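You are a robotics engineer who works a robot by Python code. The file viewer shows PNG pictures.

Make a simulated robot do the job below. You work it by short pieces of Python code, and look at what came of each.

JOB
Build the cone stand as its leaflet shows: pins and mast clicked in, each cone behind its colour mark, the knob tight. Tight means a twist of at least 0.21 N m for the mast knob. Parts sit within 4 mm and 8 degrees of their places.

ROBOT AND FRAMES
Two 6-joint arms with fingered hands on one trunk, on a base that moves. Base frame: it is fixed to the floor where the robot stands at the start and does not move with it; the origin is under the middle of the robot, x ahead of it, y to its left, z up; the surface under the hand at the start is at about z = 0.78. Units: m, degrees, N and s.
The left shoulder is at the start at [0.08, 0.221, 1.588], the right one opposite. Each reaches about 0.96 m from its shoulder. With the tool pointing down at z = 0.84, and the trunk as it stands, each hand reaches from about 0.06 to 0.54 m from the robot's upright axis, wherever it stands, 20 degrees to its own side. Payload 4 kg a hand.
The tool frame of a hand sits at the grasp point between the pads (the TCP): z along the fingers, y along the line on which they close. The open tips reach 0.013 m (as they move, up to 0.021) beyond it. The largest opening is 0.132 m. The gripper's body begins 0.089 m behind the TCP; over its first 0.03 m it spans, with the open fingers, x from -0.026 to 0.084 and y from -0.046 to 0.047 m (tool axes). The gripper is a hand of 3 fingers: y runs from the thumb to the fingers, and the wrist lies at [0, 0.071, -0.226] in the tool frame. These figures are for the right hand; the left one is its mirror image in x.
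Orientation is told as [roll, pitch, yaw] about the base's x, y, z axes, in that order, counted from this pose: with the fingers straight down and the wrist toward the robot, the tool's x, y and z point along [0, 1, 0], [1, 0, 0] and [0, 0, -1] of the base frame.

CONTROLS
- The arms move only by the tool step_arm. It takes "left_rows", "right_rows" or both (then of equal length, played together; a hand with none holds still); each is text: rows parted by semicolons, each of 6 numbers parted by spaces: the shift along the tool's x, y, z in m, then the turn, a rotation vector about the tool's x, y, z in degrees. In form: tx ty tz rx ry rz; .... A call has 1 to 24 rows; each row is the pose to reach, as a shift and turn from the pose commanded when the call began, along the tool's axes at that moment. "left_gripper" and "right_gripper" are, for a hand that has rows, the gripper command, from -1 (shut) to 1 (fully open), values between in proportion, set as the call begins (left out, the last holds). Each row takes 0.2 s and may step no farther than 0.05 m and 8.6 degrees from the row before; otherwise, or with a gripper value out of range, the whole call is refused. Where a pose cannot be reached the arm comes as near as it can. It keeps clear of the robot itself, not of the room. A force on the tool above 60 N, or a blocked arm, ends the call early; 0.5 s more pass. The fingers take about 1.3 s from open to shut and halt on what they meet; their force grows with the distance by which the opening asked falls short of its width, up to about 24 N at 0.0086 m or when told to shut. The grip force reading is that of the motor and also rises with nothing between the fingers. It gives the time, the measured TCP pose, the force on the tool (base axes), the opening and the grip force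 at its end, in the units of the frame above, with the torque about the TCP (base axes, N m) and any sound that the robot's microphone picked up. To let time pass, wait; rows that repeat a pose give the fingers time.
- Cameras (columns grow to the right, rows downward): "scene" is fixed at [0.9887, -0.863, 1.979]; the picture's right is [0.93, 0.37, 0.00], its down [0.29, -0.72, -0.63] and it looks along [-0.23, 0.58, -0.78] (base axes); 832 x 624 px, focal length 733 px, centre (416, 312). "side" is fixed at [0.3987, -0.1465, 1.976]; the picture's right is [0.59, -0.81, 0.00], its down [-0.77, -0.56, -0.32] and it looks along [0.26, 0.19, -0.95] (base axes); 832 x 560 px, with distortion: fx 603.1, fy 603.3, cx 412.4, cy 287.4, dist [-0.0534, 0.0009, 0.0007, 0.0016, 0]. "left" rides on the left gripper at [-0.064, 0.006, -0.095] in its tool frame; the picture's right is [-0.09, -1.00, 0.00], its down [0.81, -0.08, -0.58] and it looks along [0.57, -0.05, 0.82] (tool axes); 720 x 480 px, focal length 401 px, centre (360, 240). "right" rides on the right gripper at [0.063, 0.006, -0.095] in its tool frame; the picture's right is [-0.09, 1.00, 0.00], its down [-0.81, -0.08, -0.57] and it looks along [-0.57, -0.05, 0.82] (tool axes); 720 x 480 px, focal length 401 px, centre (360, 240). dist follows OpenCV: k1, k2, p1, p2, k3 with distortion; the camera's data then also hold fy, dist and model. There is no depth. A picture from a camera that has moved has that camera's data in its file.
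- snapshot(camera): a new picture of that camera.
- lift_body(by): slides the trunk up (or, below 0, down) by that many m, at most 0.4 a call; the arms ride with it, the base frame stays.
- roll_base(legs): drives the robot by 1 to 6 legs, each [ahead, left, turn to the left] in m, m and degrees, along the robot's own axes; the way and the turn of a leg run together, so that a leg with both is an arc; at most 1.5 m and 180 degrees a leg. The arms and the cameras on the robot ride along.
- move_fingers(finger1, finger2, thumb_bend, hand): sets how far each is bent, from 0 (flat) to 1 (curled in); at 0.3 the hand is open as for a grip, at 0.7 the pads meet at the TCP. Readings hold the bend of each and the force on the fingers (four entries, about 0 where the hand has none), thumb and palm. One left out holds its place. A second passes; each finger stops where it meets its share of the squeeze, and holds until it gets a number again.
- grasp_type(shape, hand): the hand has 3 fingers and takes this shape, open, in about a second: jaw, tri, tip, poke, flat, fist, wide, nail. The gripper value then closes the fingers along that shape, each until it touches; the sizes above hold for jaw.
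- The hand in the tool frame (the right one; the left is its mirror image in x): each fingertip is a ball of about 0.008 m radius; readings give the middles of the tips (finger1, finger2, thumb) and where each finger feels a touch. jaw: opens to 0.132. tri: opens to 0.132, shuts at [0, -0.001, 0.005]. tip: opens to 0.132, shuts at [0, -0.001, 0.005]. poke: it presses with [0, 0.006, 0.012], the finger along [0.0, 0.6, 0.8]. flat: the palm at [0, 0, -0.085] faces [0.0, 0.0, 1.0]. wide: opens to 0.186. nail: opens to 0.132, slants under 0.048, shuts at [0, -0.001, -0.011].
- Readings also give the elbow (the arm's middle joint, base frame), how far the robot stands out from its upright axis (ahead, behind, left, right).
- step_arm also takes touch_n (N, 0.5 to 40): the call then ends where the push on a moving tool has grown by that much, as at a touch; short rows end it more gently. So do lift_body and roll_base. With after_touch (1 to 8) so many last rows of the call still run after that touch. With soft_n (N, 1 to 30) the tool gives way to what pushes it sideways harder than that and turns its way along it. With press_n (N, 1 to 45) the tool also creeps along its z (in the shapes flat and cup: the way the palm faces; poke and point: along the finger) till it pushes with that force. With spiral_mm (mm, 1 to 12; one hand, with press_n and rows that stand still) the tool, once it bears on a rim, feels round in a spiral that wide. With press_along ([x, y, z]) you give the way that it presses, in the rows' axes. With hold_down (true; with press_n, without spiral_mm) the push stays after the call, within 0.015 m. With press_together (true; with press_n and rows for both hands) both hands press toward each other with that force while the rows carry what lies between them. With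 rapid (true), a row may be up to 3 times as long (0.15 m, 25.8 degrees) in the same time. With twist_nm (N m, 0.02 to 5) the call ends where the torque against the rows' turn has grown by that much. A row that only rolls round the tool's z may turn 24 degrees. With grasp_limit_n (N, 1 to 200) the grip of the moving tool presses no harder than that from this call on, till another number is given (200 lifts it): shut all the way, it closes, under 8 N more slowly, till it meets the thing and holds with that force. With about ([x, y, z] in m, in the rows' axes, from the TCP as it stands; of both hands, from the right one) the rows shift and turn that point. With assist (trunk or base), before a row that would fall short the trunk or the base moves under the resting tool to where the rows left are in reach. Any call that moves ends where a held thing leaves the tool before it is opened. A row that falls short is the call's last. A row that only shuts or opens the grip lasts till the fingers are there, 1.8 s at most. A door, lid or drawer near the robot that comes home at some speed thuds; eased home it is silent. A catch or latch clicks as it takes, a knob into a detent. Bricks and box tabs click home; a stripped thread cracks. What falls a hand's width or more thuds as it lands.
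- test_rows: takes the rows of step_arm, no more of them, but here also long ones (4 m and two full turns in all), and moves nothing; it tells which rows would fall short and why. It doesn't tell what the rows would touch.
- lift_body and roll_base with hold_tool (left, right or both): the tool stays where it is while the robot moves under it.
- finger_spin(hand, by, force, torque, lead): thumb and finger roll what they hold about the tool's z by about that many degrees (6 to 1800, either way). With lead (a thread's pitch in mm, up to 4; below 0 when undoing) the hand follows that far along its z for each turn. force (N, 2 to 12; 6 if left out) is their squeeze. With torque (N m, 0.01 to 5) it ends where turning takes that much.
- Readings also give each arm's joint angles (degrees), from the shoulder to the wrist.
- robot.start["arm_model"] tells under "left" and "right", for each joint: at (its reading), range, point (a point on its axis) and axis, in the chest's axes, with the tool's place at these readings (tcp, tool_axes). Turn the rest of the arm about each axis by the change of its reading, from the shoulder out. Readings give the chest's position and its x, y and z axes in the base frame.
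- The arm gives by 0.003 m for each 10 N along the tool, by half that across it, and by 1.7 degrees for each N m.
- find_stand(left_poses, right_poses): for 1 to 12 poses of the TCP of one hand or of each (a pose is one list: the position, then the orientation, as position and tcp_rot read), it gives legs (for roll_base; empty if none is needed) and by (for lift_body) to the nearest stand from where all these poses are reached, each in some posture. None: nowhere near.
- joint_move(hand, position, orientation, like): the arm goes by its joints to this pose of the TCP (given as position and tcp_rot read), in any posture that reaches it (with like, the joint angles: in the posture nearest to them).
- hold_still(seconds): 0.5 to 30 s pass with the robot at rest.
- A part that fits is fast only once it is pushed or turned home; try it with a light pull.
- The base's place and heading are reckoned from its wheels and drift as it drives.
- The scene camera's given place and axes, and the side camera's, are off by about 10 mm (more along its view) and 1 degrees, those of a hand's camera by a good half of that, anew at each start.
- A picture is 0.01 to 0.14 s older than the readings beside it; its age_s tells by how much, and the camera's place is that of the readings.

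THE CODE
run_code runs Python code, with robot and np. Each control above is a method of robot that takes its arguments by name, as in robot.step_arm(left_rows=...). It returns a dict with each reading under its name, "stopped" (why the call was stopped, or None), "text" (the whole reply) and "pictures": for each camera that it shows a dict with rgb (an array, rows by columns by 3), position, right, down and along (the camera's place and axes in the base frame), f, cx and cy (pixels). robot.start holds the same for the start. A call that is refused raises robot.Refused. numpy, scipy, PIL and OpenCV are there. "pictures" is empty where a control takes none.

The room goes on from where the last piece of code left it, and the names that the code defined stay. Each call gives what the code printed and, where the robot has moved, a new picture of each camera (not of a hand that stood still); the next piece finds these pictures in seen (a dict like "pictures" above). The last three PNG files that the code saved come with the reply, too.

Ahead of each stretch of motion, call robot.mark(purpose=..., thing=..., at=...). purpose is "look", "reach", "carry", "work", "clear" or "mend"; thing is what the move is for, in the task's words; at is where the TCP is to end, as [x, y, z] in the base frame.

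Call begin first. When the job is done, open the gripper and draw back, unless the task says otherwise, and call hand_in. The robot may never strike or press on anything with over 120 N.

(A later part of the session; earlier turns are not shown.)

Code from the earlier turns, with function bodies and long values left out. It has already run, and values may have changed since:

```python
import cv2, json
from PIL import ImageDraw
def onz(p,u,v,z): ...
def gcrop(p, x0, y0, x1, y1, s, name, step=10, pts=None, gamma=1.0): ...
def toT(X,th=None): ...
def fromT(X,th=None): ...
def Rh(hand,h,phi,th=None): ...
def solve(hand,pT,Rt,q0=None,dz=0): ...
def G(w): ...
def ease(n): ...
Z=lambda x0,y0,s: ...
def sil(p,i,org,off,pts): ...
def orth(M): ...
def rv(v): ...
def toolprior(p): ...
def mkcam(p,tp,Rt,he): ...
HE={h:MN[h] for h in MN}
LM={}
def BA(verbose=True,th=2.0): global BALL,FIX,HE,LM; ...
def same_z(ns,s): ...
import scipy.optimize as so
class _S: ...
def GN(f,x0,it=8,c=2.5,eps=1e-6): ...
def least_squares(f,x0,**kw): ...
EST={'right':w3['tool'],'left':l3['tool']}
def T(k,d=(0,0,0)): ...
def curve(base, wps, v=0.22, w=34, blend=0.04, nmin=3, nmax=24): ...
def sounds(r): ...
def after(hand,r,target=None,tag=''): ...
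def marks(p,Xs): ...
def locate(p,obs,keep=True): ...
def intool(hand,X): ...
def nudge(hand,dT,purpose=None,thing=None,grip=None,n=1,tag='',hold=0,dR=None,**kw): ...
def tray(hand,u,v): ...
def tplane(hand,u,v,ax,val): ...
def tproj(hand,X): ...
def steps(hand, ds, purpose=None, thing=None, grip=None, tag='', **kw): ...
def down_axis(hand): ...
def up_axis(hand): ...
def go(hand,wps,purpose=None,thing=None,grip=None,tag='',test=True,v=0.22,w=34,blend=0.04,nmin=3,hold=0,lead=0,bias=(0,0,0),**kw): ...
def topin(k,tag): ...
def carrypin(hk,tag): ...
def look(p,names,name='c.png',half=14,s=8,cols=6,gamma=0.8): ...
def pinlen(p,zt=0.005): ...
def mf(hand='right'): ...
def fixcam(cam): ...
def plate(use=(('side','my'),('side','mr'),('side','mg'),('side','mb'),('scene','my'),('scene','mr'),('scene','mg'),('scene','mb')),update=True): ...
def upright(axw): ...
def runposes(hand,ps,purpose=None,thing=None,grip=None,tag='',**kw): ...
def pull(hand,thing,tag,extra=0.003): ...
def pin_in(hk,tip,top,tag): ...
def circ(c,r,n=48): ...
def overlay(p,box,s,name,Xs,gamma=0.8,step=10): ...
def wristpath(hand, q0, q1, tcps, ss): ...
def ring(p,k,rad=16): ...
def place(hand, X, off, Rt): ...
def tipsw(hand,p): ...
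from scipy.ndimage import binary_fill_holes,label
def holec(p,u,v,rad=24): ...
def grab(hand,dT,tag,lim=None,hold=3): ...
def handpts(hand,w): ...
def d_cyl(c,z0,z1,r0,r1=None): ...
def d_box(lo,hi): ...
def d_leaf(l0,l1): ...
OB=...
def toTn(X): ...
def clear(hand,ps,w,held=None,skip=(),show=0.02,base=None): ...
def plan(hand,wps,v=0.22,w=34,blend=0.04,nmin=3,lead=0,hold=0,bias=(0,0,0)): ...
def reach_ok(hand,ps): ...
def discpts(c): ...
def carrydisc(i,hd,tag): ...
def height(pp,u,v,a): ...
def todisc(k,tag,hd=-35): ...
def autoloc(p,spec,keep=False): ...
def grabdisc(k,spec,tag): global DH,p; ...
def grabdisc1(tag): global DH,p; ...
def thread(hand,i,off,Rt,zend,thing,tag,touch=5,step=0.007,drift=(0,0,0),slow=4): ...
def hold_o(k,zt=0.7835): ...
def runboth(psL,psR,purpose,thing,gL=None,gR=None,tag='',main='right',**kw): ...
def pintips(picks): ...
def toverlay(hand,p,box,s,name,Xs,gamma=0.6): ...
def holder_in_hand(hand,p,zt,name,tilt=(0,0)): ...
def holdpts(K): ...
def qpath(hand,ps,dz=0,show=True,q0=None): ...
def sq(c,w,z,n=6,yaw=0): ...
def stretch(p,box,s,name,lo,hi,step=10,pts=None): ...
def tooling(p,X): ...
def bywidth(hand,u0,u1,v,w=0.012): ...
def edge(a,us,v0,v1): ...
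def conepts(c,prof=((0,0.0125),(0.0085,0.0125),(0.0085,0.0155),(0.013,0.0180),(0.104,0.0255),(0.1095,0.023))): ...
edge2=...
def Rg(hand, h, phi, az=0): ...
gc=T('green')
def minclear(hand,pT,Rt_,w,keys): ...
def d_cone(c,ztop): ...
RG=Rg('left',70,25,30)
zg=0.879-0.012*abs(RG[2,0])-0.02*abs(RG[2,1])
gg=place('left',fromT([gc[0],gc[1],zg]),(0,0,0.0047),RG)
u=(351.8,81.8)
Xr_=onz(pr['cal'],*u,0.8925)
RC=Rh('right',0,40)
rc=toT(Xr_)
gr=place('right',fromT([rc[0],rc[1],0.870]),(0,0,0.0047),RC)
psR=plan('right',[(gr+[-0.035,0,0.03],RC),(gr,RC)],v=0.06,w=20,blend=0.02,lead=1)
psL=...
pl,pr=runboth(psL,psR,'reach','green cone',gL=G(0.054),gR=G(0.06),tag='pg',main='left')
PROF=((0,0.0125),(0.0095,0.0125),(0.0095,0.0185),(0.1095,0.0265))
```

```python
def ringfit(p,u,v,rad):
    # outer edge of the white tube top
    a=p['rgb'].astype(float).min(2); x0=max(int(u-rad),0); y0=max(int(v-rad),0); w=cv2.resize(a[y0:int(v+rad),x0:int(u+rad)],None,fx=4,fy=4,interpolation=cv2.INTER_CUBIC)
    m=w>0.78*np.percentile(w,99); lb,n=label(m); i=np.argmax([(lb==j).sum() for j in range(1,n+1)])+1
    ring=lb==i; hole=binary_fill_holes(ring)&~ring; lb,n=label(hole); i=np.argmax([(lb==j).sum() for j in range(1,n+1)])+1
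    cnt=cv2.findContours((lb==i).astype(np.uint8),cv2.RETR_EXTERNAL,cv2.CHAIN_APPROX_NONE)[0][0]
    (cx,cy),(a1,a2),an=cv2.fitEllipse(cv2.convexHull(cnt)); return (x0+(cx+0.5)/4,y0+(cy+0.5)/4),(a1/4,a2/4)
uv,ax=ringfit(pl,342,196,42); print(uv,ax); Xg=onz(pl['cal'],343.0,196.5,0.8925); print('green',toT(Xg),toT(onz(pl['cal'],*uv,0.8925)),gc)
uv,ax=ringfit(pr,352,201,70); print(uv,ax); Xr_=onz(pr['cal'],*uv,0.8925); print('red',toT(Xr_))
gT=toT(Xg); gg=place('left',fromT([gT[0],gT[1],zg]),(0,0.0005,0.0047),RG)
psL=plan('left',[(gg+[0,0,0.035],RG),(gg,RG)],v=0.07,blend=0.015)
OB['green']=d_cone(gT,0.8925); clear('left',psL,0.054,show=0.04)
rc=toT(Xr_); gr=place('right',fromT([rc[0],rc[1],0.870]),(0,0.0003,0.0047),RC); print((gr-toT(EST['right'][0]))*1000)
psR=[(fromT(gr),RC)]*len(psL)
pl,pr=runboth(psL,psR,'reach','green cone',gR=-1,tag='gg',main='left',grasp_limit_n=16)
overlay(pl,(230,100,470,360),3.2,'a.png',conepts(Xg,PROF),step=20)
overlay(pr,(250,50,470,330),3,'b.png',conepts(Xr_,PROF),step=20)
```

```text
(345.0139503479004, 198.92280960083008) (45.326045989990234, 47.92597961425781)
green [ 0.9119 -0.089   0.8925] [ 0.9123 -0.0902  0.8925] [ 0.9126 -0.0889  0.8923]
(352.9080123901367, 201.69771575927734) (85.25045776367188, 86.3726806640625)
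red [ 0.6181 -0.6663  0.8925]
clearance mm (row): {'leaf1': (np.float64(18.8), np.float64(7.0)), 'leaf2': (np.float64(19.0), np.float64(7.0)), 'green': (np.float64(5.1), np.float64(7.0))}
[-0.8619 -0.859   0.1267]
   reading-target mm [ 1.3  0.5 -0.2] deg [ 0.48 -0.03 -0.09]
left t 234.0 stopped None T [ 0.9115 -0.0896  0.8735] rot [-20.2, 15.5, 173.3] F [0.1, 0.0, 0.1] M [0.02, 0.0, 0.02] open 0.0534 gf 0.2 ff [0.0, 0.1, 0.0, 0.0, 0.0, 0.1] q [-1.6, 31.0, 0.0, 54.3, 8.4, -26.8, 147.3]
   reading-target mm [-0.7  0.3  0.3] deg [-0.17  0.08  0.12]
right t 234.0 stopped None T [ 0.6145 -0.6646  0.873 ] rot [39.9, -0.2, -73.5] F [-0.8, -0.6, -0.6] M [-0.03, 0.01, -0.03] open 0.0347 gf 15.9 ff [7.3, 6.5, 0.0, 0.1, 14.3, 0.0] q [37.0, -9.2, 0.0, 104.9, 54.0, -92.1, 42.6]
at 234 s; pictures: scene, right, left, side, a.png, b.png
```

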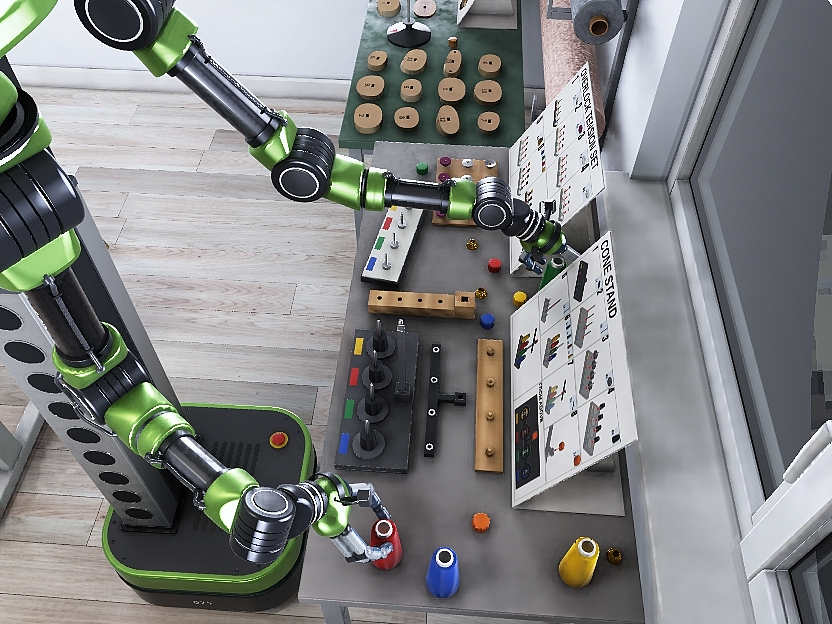

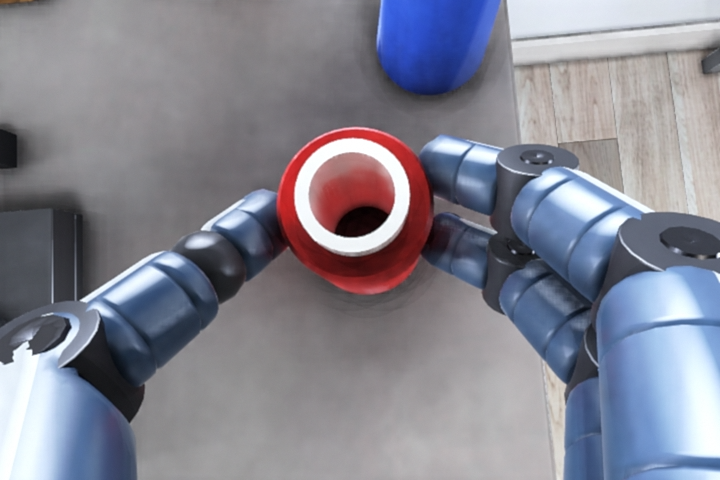

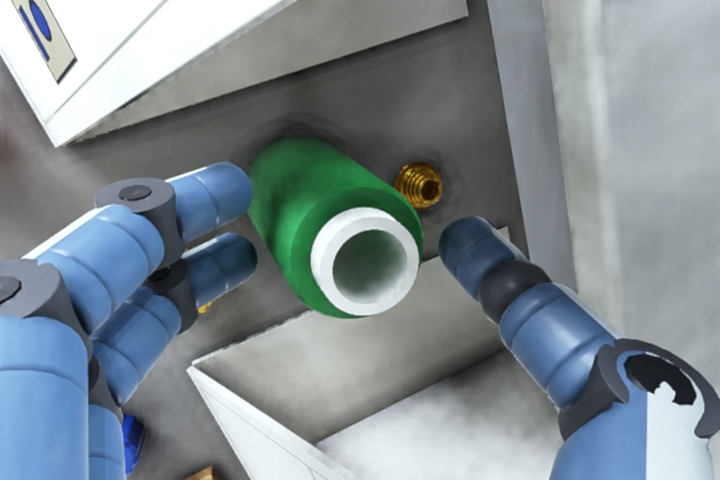

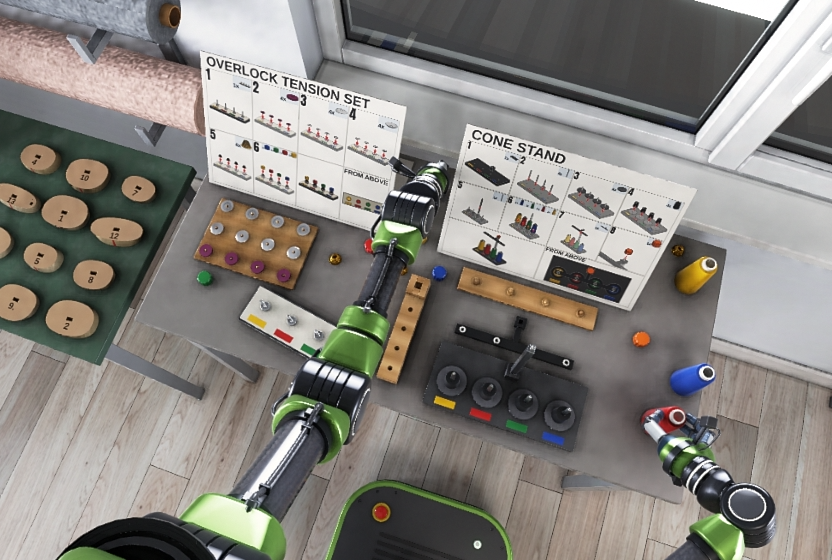

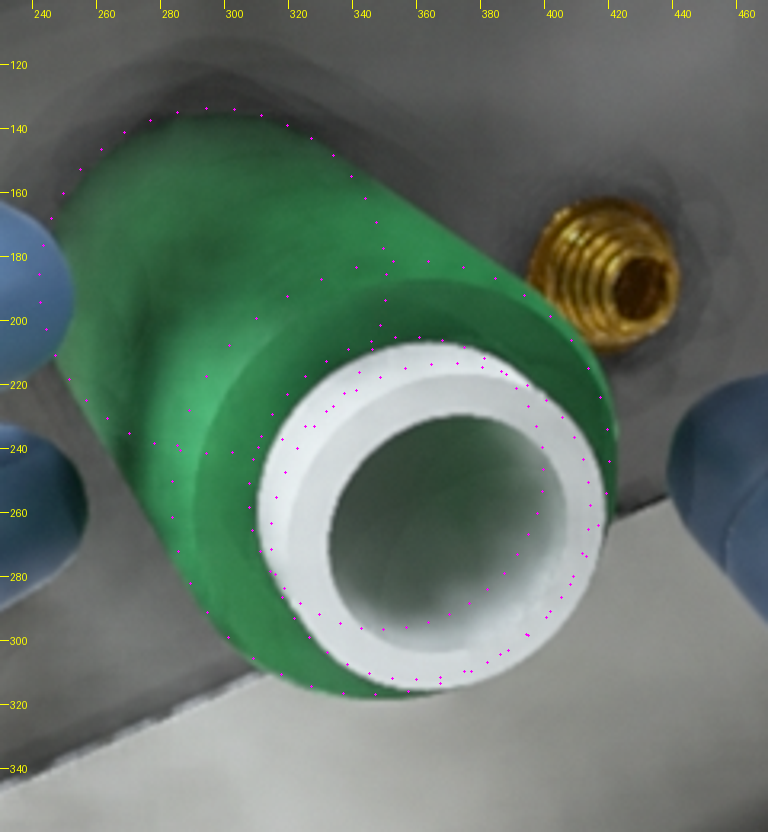

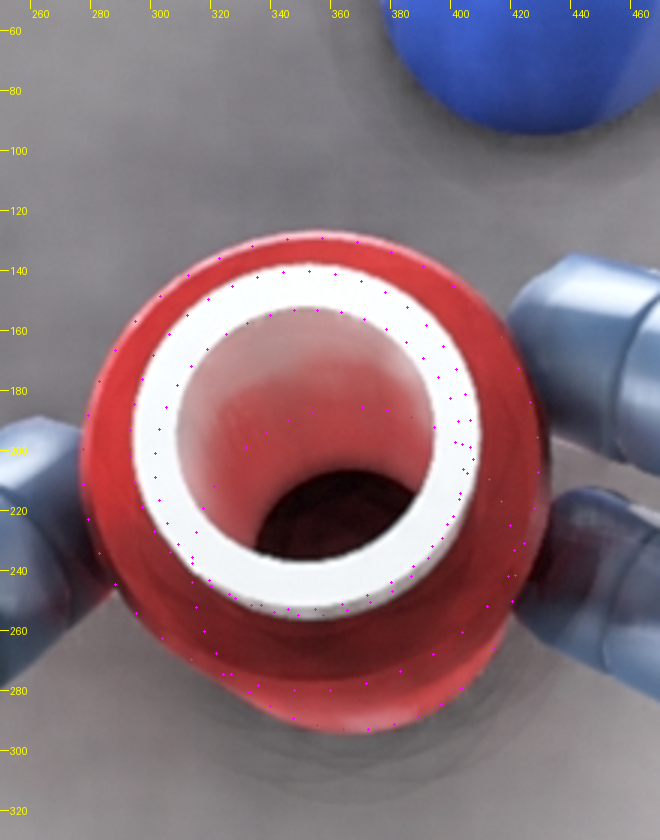

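```python
def conemask(p,col):
    a=p['rgb'].astype(float)+1; r,g,b=a[...,0],a[...,1],a[...,2]
    return {'red':(r-np.maximum(g,b))/r-0.22,'green':(g-np.maximum(r,b))/g-0.13,'blue':(b-np.maximum(r,g))/b-0.40,'yellow':(np.minimum(r,g)-b)/np.maximum(r,g)-0.25}[col]
def conerings(top,axd,prof,n=60):
    e1=np.cross(axd,[0.3,1,0.1]); e1/=np.linalg.norm(e1); e2=np.cross(axd,e1); t=np.linspace(0,2*np.pi,n,endpoint=False)
    return [top+axd*d+r*(np.outer(np.cos(t),e1)+np.outer(np.sin(t),e2)) for d,r in prof]
def tprojn(hand,X):
    t,M=HE[hand]; q=(X-t)@M.T; return np.c_[360+400.6*q[:,0]/q[:,2],240+400.6*q[:,1]/q[:,2]]
BODY=[(0.0095,0.0185),(0.0135,0.0192),(0.1025,0.0268),(0.1095,0.0255)]
def conefit(hand,p,col,top0,ax0,name,sig=(0.003,0.05)):
    s_=cv2.GaussianBlur(conemask(p,col),(0,0),0.7); u,v=tproj(hand,top0)
    H0=cv2.convexHull(np.concatenate([tprojn(hand,R_) for R_ in conerings(top0,ax0,BODY)]).astype(np.float32))
    m=cv2.resize(s_,None,fx=3,fy=3,interpolation=cv2.INTER_LINEAR)>0
    cn=np.concatenate([c[:,0] for c in cv2.findContours(m.astype(np.uint8),cv2.RETR_LIST,cv2.CHAIN_APPROX_NONE)[0] if len(c)>150]); P=((cn+0.5)/3)[::5]
    P=np.array([q for q in P if abs(cv2.pointPolygonTest(H0,(float(q[0]),float(q[1])),True))<9])
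    uv,ax=ringfit(p,u,v,75); e1=np.cross(ax0,[0,1.,0]); e1/=np.linalg.norm(e1); e2=np.cross(ax0,e1)
    def un(x): a_=ax0+x[3]*e1+x[4]*e2; return top0+x[:3],a_/np.linalg.norm(a_)
    def f(x):
        top,a_=un(x); H=cv2.convexHull(np.concatenate([tprojn(hand,R_) for R_ in conerings(top,a_,BODY)]).astype(np.float32))
        r=np.array([cv2.pointPolygonTest(H,(float(q[0]),float(q[1])),True) for q in P])
        c_=tprojn(hand,conerings(top,a_,[(0,0.0094)])[0]); c_=(c_.max(0)+c_.min(0))/2
        return np.r_[r/1.0,np.repeat((c_-uv)/1.0,12),x[:3]/sig[0],np.repeat(x[:3]@ax0/0.001,6),x[3:]/sig[1]]
    s=so.least_squares(f,np.zeros(5),loss='cauchy',f_scale=1.0,x_scale=[.001,.001,.001,.01,.01],diff_step=None,jac=lambda x:np.array([(f(x+d)-f(x-d))/(2*d.sum()) for d in np.diag([1e-4]*3+[1e-3]*2)]).T)
    top,a_=un(s.x); bot=top+0.1095*a_
    print(hand,col,'top shift mm',np.round(s.x[:3]*1000,1),'tilt deg',np.round(np.degrees(s.x[3:]),1),'bottom shift mm',np.round((bot-top0-0.1095*ax0)*1000,1),'n',len(P),'med',np.round(np.median(np.abs(s.fun[:len(P)])),2))
    x0,y0=np.floor(H0[:,0].min(0)-15).astype(int); x1,y1=np.ceil(H0[:,0].max(0)+15).astype(int)
    im=gcrop(p,x0,y0,x1,y1,3.5,None,step=20); d=ImageDraw.Draw(im)
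    for q in np.concatenate([tprojn(hand,R_) for R_ in conerings(top,a_,BODY[:1]+BODY[2:]+[(0,0.0094),(0,0.0125),(0.1095,0.0163)])]): x,y=(q[0]-x0)*3.5,(q[1]-y0)*3.5; d.ellipse([x-1,y-1,x+1,y+1],fill=(255,0,255))
    for q in P: x,y=(q[0]-x0)*3.5,(q[1]-y0)*3.5; d.point([x,y],fill=(0,255,255))
    im.save(name); return top,a_
CG=conefit('left',pl,'green',intool('left',Xg),np.array(down_axis('left')),'a.png')
d=toT(EST['left'][1]@(CG[0]+CG[1]*(0.8925-zg)-np.array([0,0.0005,0.0047]))); print(d); d[2]=0
CR=conefit('right',pr,'red',intool('right',Xr_),np.array(down_axis('right')),'b.png')
if np.linalg.norm(d)<0.0025:
    pl=grab('left',d,'hg',lim=16,hold=4)
    CG=conefit('left',pl,'green',intool('left',Xg),np.array(down_axis('left')),'c.png')
```

```text
left green top shift mm [-2.  -0.2 -2.3] tilt deg [-0.8  0.4] bottom shift mm [-0.5 -1.  -2.6] n 276 med 0.31
[-0.0008  0.0006  0.0029]
right red top shift mm [ 1.5  0.6 -2.8] tilt deg [-0.2  0.5] bottom shift mm [ 1.7 -0.3 -2.6] n 288 med 0.51
   reading-target mm [ 0.1 -0.1 -0.1] deg [-0.02  0.16 -0.04]
left t 236.3 stopped None T [ 0.9112 -0.089   0.8729] rot [-20.1, 15.4, 173.3] F [-1.1, -0.5, 0.3] M [0.02, 0.08, 0.04] open 0.0352 gf 14.7 ff [6.4, 6.9, 0.0, 0.0, 13.1, 0.0] q [-1.5, 30.9, 0.0, 54.6, 8.4, -27.1, 147.3]
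[[-0.0117  0.0243  0.005 ]
 [ 0.0121  0.0267  0.005 ]
 [-0.0002 -0.0257  0.0038]] [[-0.0087, 0.0191, 0.0065], [0.0108, 0.0226, 0.0075], [-0.0009, -0.0201, 0.0025]]
left green top shift mm [-2.3  1.7 -3.1] tilt deg [-0.8  1.7] bottom shift mm [-0.5 -1.5 -2.9] n 254 med 0.47
at 236 s; pictures: scene, left, side, a.png, b.png, c.png
```

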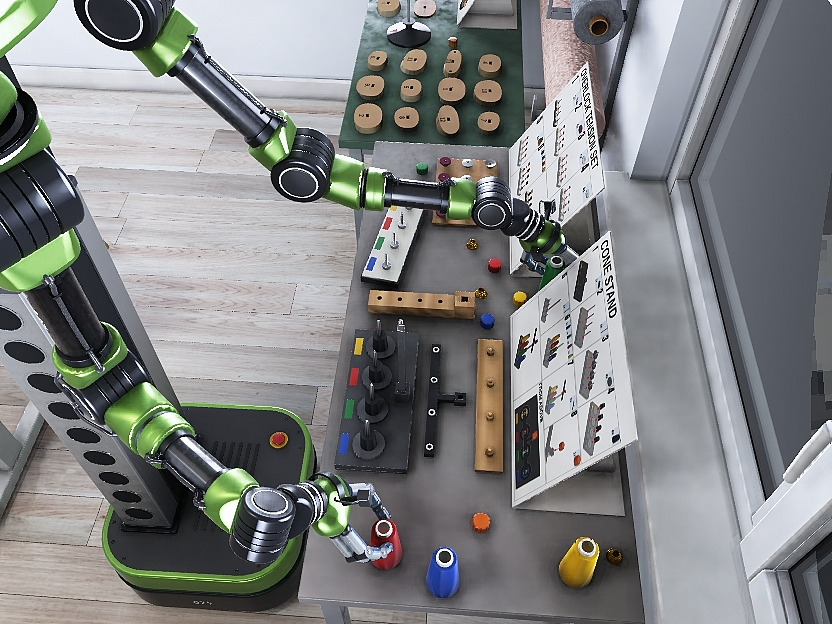

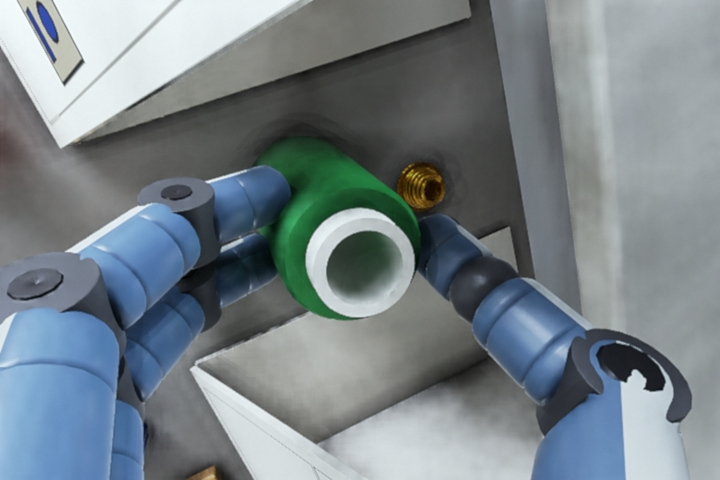

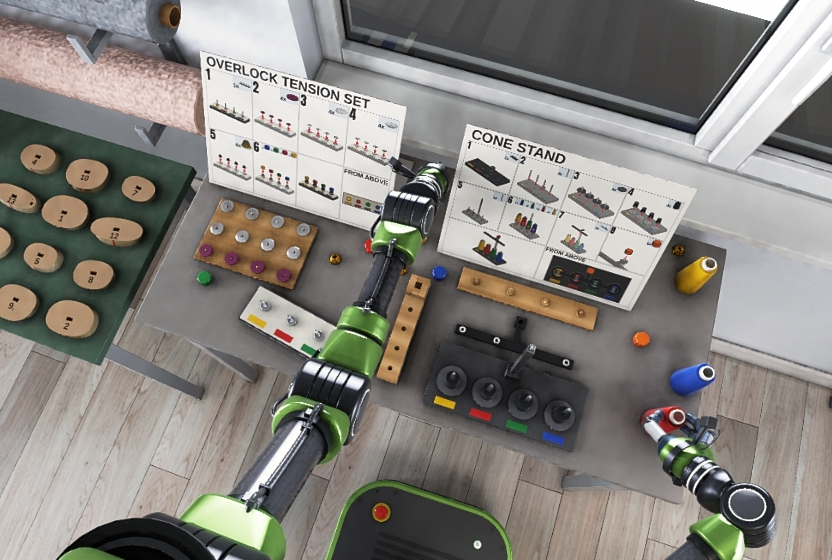

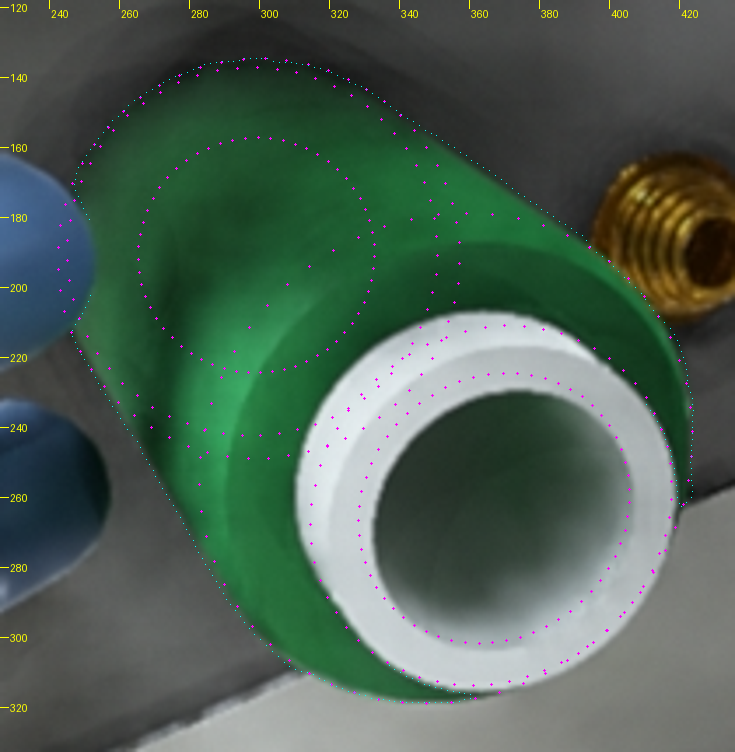

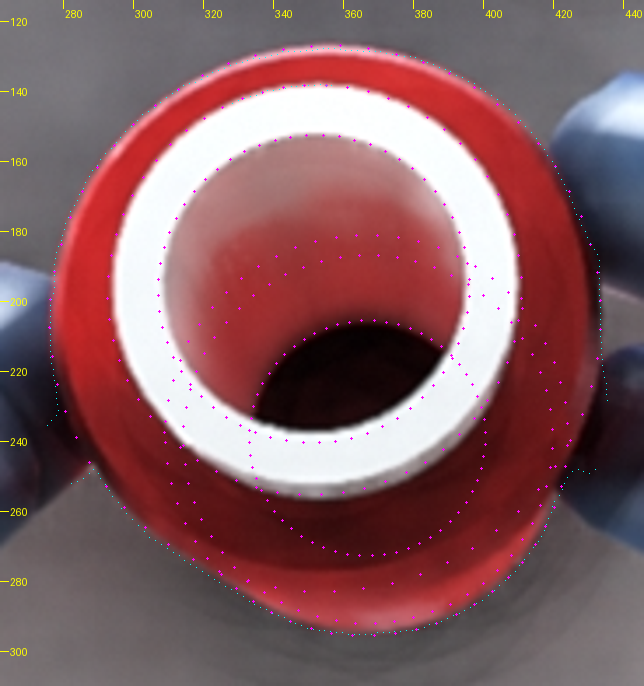

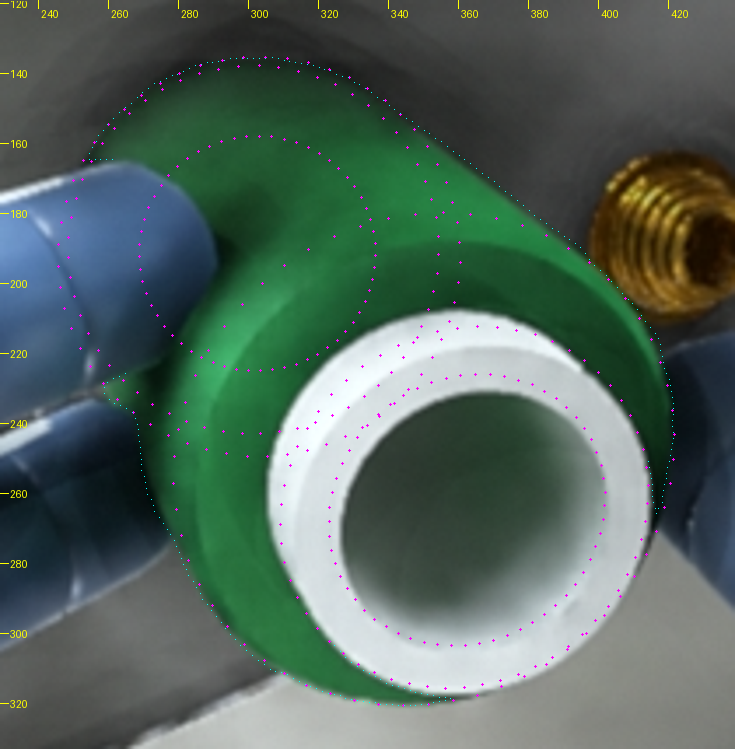

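```python
def conefit(hand,p,col,top0,ax0,name):
    s_=cv2.GaussianBlur(conemask(p,col),(0,0),0.7); u,v=tproj(hand,top0)
    hull=lambda top,a_:cv2.convexHull(np.concatenate([tprojn(hand,R_) for R_ in conerings(top,a_,BODY)]).astype(np.float32))
    H0=hull(top0,ax0); m=cv2.resize(s_,None,fx=3,fy=3,interpolation=cv2.INTER_LINEAR)>0
    cn=np.concatenate([c[:,0] for c in cv2.findContours(m.astype(np.uint8),cv2.RETR_LIST,cv2.CHAIN_APPROX_NONE)[0] if len(c)>150]); P=((cn+0.5)/3)[::5]
    P=np.array([q for q in P if abs(cv2.pointPolygonTest(H0,(float(q[0]),float(q[1])),True))<10])
    e1=np.cross(ax0,[0,1.,0]); e1/=np.linalg.norm(e1); e2=np.cross(ax0,e1)
    def un(x): a_=ax0+x[2]*e1+x[3]*e2; return top0+x[0]*e1+x[1]*e2,a_/np.linalg.norm(a_)
    def f(x):
        H=hull(*un(x)); r=np.array([cv2.pointPolygonTest(H,(float(q[0]),float(q[1])),True) for q in P])
        return np.r_[r+x[4],x[:2]/0.003,x[2:4]/0.05]
    s=so.least_squares(f,np.array([0,0,0,0,1.5]),loss='cauchy',f_scale=1.0,x_scale=[.001,.001,.01,.01,1],jac=lambda x:np.array([(f(x+d)-f(x-d))/(2*d.sum()) for d in np.diag([1e-4]*2+[1e-3]*2+[0.1])]).T)
    top,a_=un(s.x); bot=top+0.1095*a_; Rw=EST[hand][1]
    print(hand,col,'top shift mm',np.round(toT(Rw@(top-top0))*1000,1),'lean',np.round(np.degrees(toT(Rw@-a_)[:2]),1),'bottom shift mm',np.round(toT(Rw@(bot-top0-0.1095*ax0))*1000,1),'off',round(s.x[4],2),'n',len(P),'med',np.round(np.median(np.abs(s.fun[:len(P)])),2))
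    x0,y0=np.floor(H0[:,0].min(0)-15).astype(int); x1,y1=np.ceil(H0[:,0].max(0)+15).astype(int)
    im=gcrop(p,x0,y0,x1,y1,3.5,None,step=20); d=ImageDraw.Draw(im)
    for q in np.concatenate([tprojn(hand,R_) for R_ in conerings(top,a_,BODY[:1]+BODY[2:]+[(0,0.0094),(0,0.0125),(0.1095,0.0163)])]): x,y=(q[0]-x0)*3.5,(q[1]-y0)*3.5; d.ellipse([x-1,y-1,x+1,y+1],fill=(255,0,255))
    for q in P: x,y=(q[0]-x0)*3.5,(q[1]-y0)*3.5; d.point([x,y],fill=(0,255,255))
    im.save(name); return top,a_
CG=conefit('left',pl,'green',intool('left',Xg),np.array(down_axis('left')),'a.png')
CR=conefit('right',pr,'red',intool('right',Xr_),np.array(down_axis('right')),'b.png')
def conehold(C): 
    out=[[*(C[0]+C[1]*d),r] for d,r in((0.02,0.0195),(0.04,0.021),(0.06,0.023),(0.08,0.025))]
    out+=[[*q,0.003] for q in conerings(C[0],C[1],[(0.1065,0.024)],16)[0]]; return np.array(out)
cbot=lambda C:C[0]+0.1095*C[1]
def uprightR(Rt_,C): return rv(upright(Rt_@-C[1]))@Rt_
cl=toT(EST['left'][0]); RL0=EST['left'][1]; RG2=uprightR(Rg('left',30,25,-10),CG)
g=place('left',LM['h3']+[0,0,0.0856+0.006],cbot(CG),RG2); print(g)
psL=plan('left',[([cl[0]-0.002,cl[1],0.945],RL0),([0.83,-0.095,0.985],RL0),([0.525,-0.20,1.02],RG2),([0.53,g[1]-0.005,1.02],RG2),([g[0],g[1],1.018],RG2),(g,RG2)],v=0.17,w=34,blend=[0.03,0.04,0.07,0.03,0.015])
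clear('left',psL,0.04,held=conehold(CG),skip=('green',),show=0.05); qq=qpath('left',psL); print(np.round([np.linalg.norm(a[0]-b[0]) for a,b in zip(psL,psL[1:])],3))
```

```text
left green top shift mm [-1.6  1.   0. ] lean [-1.1  1.6] bottom shift mm [ 0.5 -2.1  0.1] off 2.33 n 258 med 0.51
right red top shift mm [-0.3 -0.4  0. ] lean [-0.6 -0.5] bottom shift mm [0.9 0.5 0. ] off 2.52 n 308 med 0.53
[ 0.569  -0.4087  0.9851]
clearance mm (row): {'table': (np.float64(2.6), np.float64(0.2)), 'leaf1': (np.float64(19.5), np.float64(0.2)), 'leaf2': (np.float64(20.1), np.float64(0.2)), 'pin1': (np.float64(42.6), np.float64(15.8)), 'pin2': (np.float64(41.9), np.float64(24.0)), 'pin3': (np.float64(10.2), np.float64(24.0)), 'pin4': (np.float64(42.0), np.float64(24.0)), 'yelk': (np.float64(28.2), np.float64(1.0)), 'mast': (np.float64(27.1), np.float64(23.0))}
1 [ 0.91  -0.089  0.889] [ -1.  31.  56.   8. -29. 148.] 0.0
2 [ 0.91  -0.089  0.908] [ -1.  31.  60.   7. -33. 149.] 0.0
3 [ 0.907 -0.09   0.93 ] [ -1.  30.  65.   7. -37. 149.] 0.0
4 [ 0.893 -0.09   0.951] [ -1.  27.  73.   6. -42. 150.] 0.0
5 [ 0.869 -0.092  0.965] [ -2.  24.  81.   5. -46. 151.] 0.0
6 [ 0.841 -0.095  0.978] [ -2.  20.  89.   4. -50. 152.] 0.0
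7 [ 0.81  -0.103  0.987] [ -2.  15.  97.   7. -54. 150.] 0.0
8 [ 0.776 -0.114  0.991] [ -2.  10. 104.  11. -57. 145.] 0.0
9 [ 0.741 -0.126  0.995] [ -3.   6. 111.  15. -60. 141.] 0.0
10 [ 0.705 -0.138  0.999] [ -3.   1. 118.  18. -63. 137.] 0.0
11 [ 0.668 -0.151  1.004] [ -3.  -4. 124.  22. -66. 134.] 0.0
12 [ 0.63  -0.164  1.008] [ -4.  -9. 130.  26. -68. 130.] 0.0
13 [ 0.593 -0.177  1.012] [ -5. -14. 135.  29. -70. 126.] 0.0
14 [ 0.558 -0.195  1.016] [ -7. -18. 139.  31. -72. 124.] 0.0
15 [ 0.535 -0.225  1.019] [-14. -21. 142.  28. -70. 127.] 0.0
16 [ 0.527 -0.261  1.02 ] [-23. -20. 141.  20. -67. 135.] 0.0
17 [ 0.527 -0.296  1.02 ] [-31. -17. 139.  13. -66. 143.] 0.0
18 [ 0.528 -0.33   1.02 ] [-38. -14. 137.   7. -65. 149.] 0.0
19 [ 0.529 -0.361  1.02 ] [-43. -11. 134.   2. -66. 154.] 0.0
20 [ 0.53  -0.389  1.02 ] [-47.  -8. 131.  -2. -66. 157.] 0.0
21 [ 0.541 -0.41   1.019] [-48.  -4. 127.  -3. -66. 158.] 0.0
22 [ 0.562 -0.41   1.017] [-45.  -2. 125.  -0. -65. 156.] 0.0
23 [ 0.569 -0.409  1.   ] [-44.  -3. 122.   1. -62. 155.] 0.0
24 [ 0.569 -0.409  0.985] [-44.  -4. 121.   1. -59. 155.] 0.0
[0.019 0.022 0.025 0.028 0.031 0.033 0.036 0.037 0.039 0.039 0.04  0.04  0.039 0.038 0.037 0.036 0.033 0.031 0.028 0.024 0.022 0.018 0.015]
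at 236 s; pictures: a.png, b.png
```

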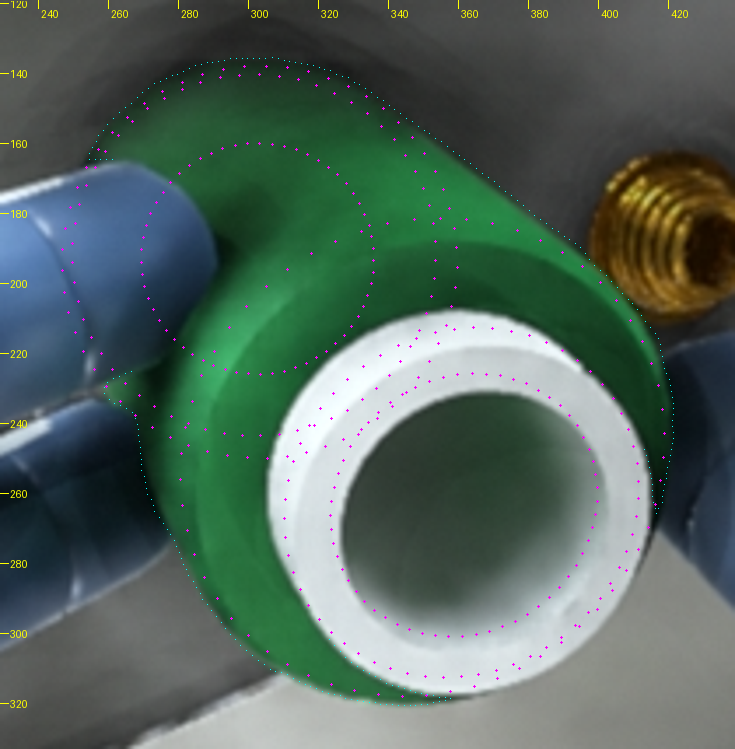

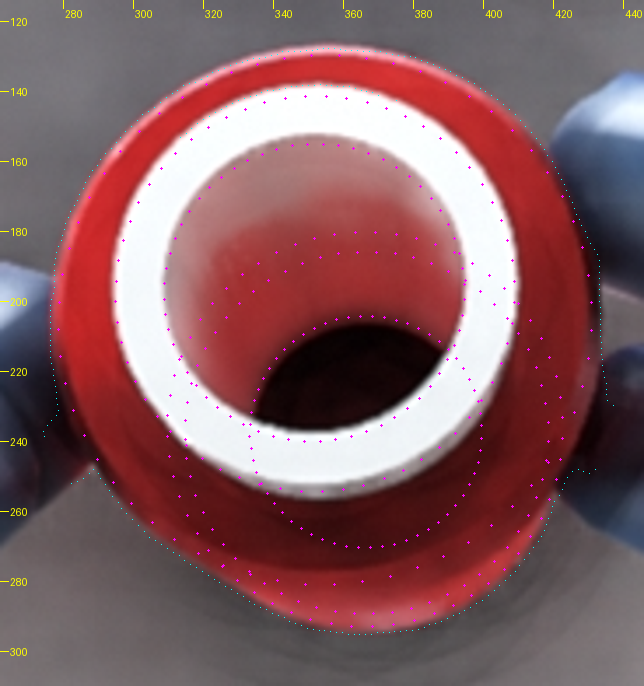

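```python
if reach_ok('left',psL):
    pl=runposes('left',psL,'carry','green cone',tag='og'); del OB['green']
    CG2=conefit('left',pl,'green',CG[0],CG[1],'a.png')
    overlay(pl,(0,0,720,480),1.5,'b.png',[LM[k] for k in('sock','c4','q4','q3','c3','q2','c2','c1','q1','mb','mg','mr','my','e1','e2','e3','e4')]+circ(LM['c3'],0.0293),step=50)
    print('bottom - pin axis',toT(EST['left'][0]+EST['left'][1]@cbot(CG2))-T('h3'))
```

```text
reading-target mm [ 0.2  1.2 -0.9] deg [-0.09  0.07 -0.06]
left t 241.7 stopped None T [ 0.5692 -0.4077  0.984 ] rot [-21.0, 13.9, 133.1] F [0.1, 0.1, -1.2] M [-0.03, 0.0, 0.02] open 0.0353 gf 16.3 ff [7.7, 6.7, 0.0, 0.0, 14.5, 0.1] q [-44.7, -4.0, 0.0, 120.9, 0.4, -59.6, 155.1]
left green top shift mm [-0.2  0.5 -0. ] lean [-1.3  0.9] bottom shift mm [ 2.4 -1.1  0. ] off 1.82 n 277 med 0.59
bottom - pin axis [ 0.0025 -0.0005  0.0911]
at 242 s; pictures: scene, left, side, a.png, b.png
```

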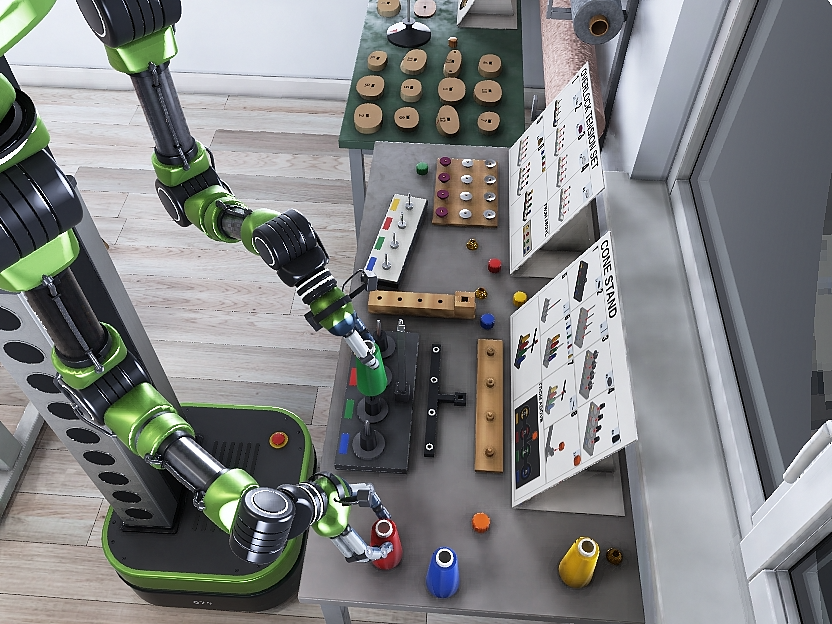

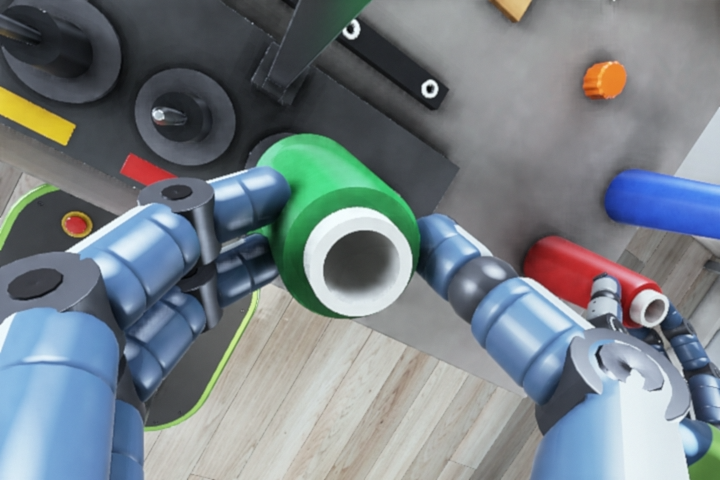

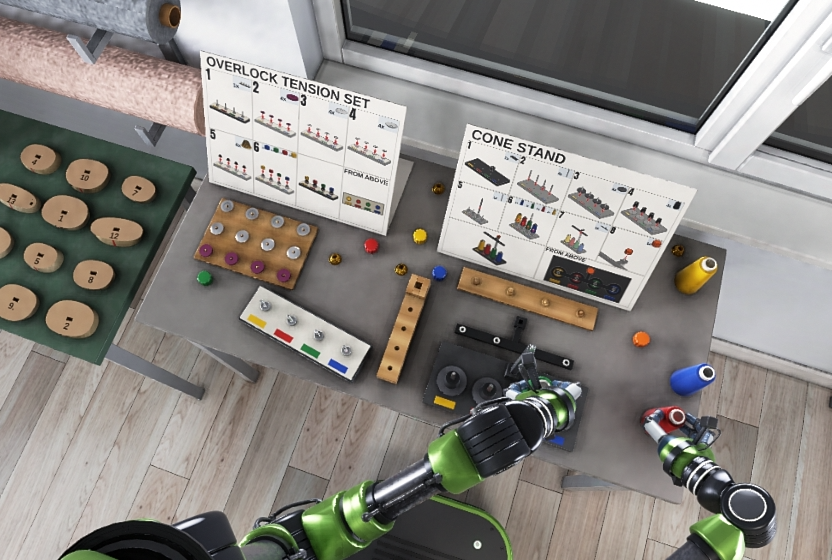

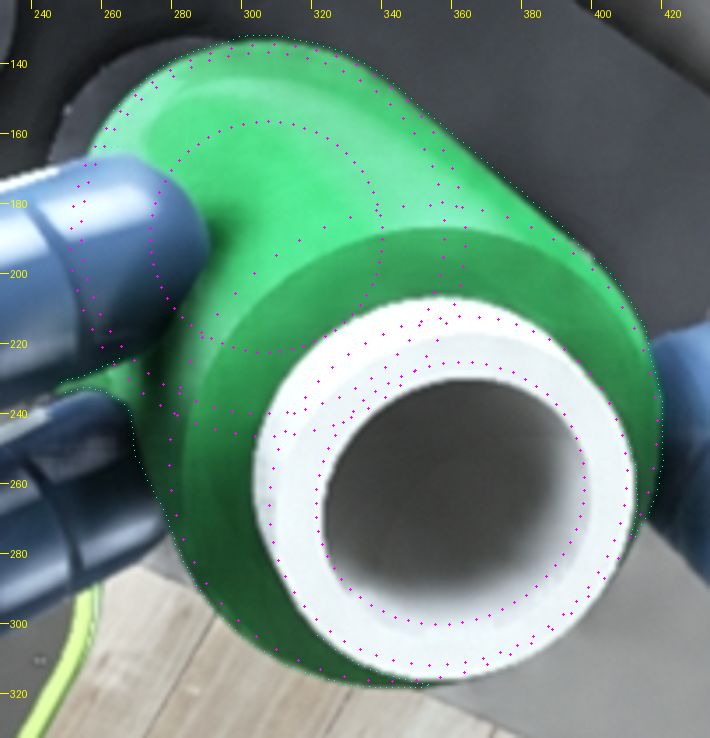

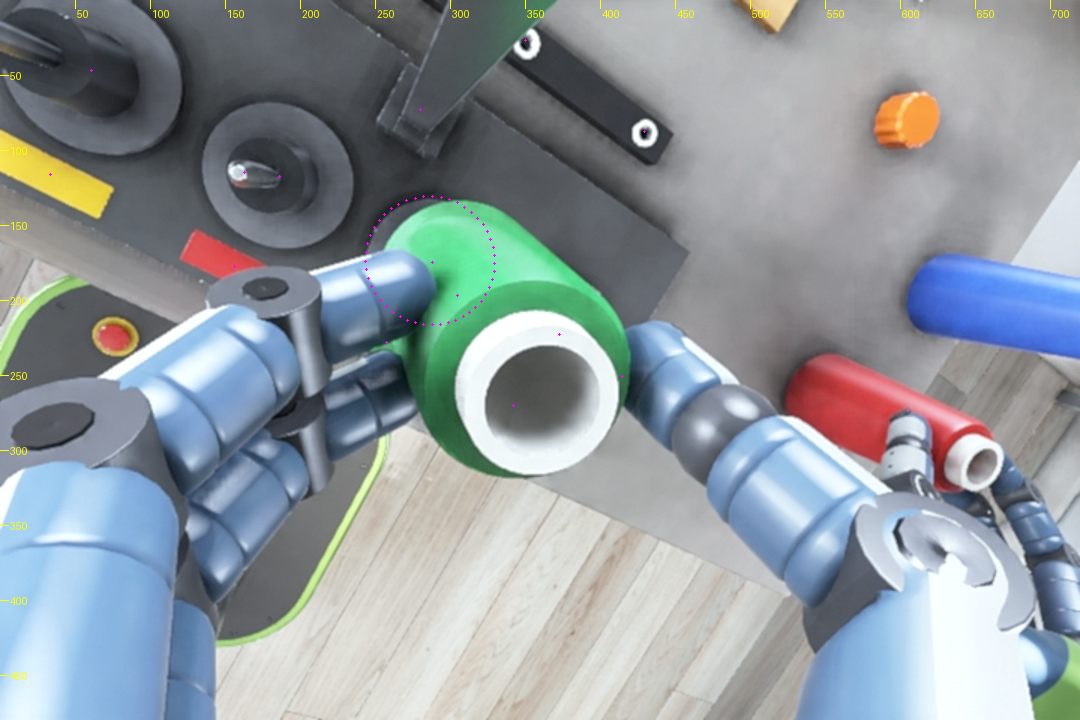

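```python
autoloc(pl,[('e3','ring',12),('e4','ring',13)])
Xs=sum([circ(LM['c'+i],0.0293) for i in '123'],[])+sq(T('sock'),0.026,0.8283)
overlay(pl,(0,0,340,200),3.5,'b.png',Xs,step=20)
x=plate(use=(('side','my'),('scene','mg'),('scene','mb')),update=False)
```

```text
located T [ 0.5696 -0.4066  0.9846] shift mm [0.4 0.9 0.4] [ 0.05 -0.03  0.02] {'e3': [-1.1, -1.0], 'e4': [0.9, 0.6]}
plate shift mm [-0.0888  0.1585] deg 0.006530448675403111 res [-0. -0.  0.  0. -0.  0.]
at 242 s; pictures: b.png
```

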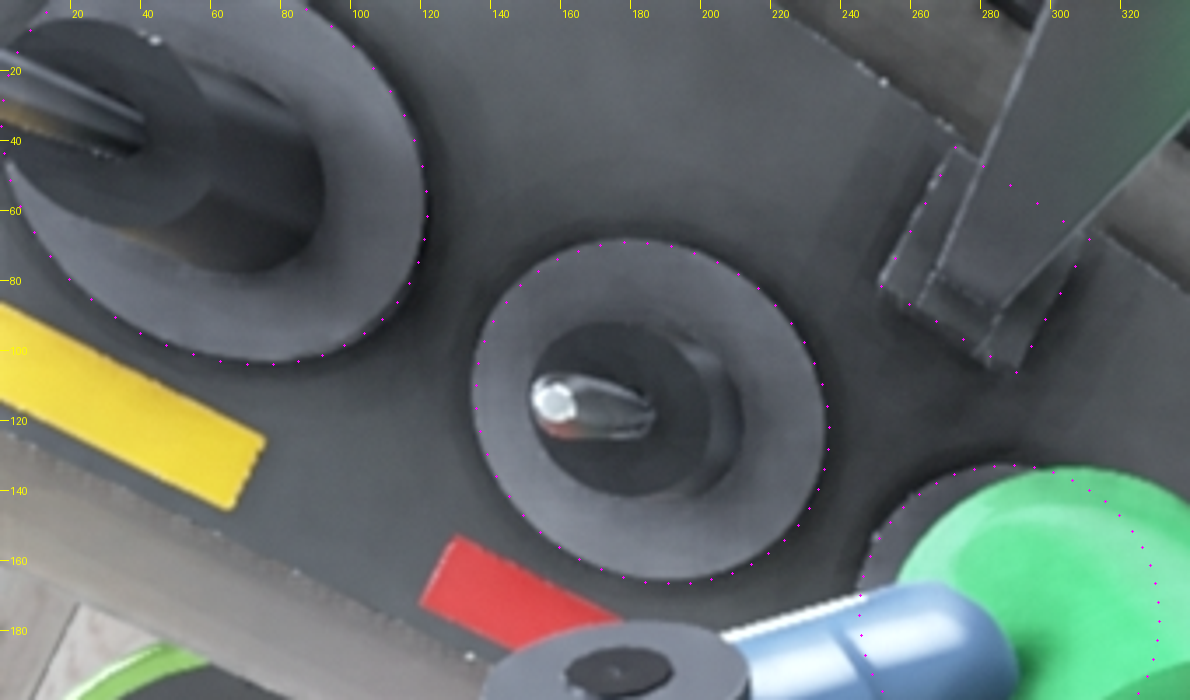

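```python
def lowercone(hand,i,C,Rt_,thing,tag,d=(0,0)):
    Rt_=uprightR(Rt_,C); hc=T('h'+i)[:2]+np.array(d); z0=toT(EST[hand][0]+EST[hand][1]@cbot(C))[2]
    zs=[z0-0.004]
    while zs[-1]>0.8071: zs.append(max(0.807,zs[-1]-(0.007 if zs[-1]>0.82 else 0.004)))
    ps=[(fromT([hc[0],hc[1],z])-Rt_@cbot(C),Rt_) for z in zs]
    print('first shift mm',toT(ps[0][0]-EST[hand][0])*1000,len(ps)); clear(hand,ps,0.04,show=0.025)
    p=runposes(hand,ps,'carry',thing,tag=tag,touch_n=5)
    print('bottom',toT(EST[hand][0]+EST[hand][1]@cbot(C))); return p
CG=CG2
pl=lowercone('left','3',CG,RG2,'green cone','tg',d=(0,-0.0004))
CG2=conefit('left',pl,'green',CG[0],CG[1],'a.png')
```

```text
first shift mm [-0.9184 -2.6951 -3.9575] 15
clearance mm (row): {'pin3': (np.float64(14.6), np.float64(13.0)), 'mast': (np.float64(18.2), np.float64(10.2))}
left t 246.3 stopped stopped in row 15 (left hand): the force on the tool changed by as much as was asked; the commanded pose now lies on the row's line, as far along as the tool got T [ 0.5675 -0.41    0.9016] rot [-20.5, 12.5, 133.2] F [0.8, 0.8, 1.5] M [-0.03, -0.03, -0.01] open 0.0353 gf 16.4 ff [8.4, 6.7, 0.0, 0.0, 15.2, 0.1] q [-45.2, -5.9, 0.0, 109.4, -0.1, -47.5, 155.7]
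  >> stopped in row 15 (left hand): the force on the tool changed by as much as was asked; the commanded pose now lies on the row's line, as far along as the tool got
bottom [ 0.5688 -0.4099  0.8112]
left green top shift mm [-0.1 -0.1 -0. ] lean [-0.6  0.2] bottom shift mm [ 0.6 -0.4  0. ] off 2.19 n 267 med 0.6
at 246 s; pictures: scene, left, side, a.png
```

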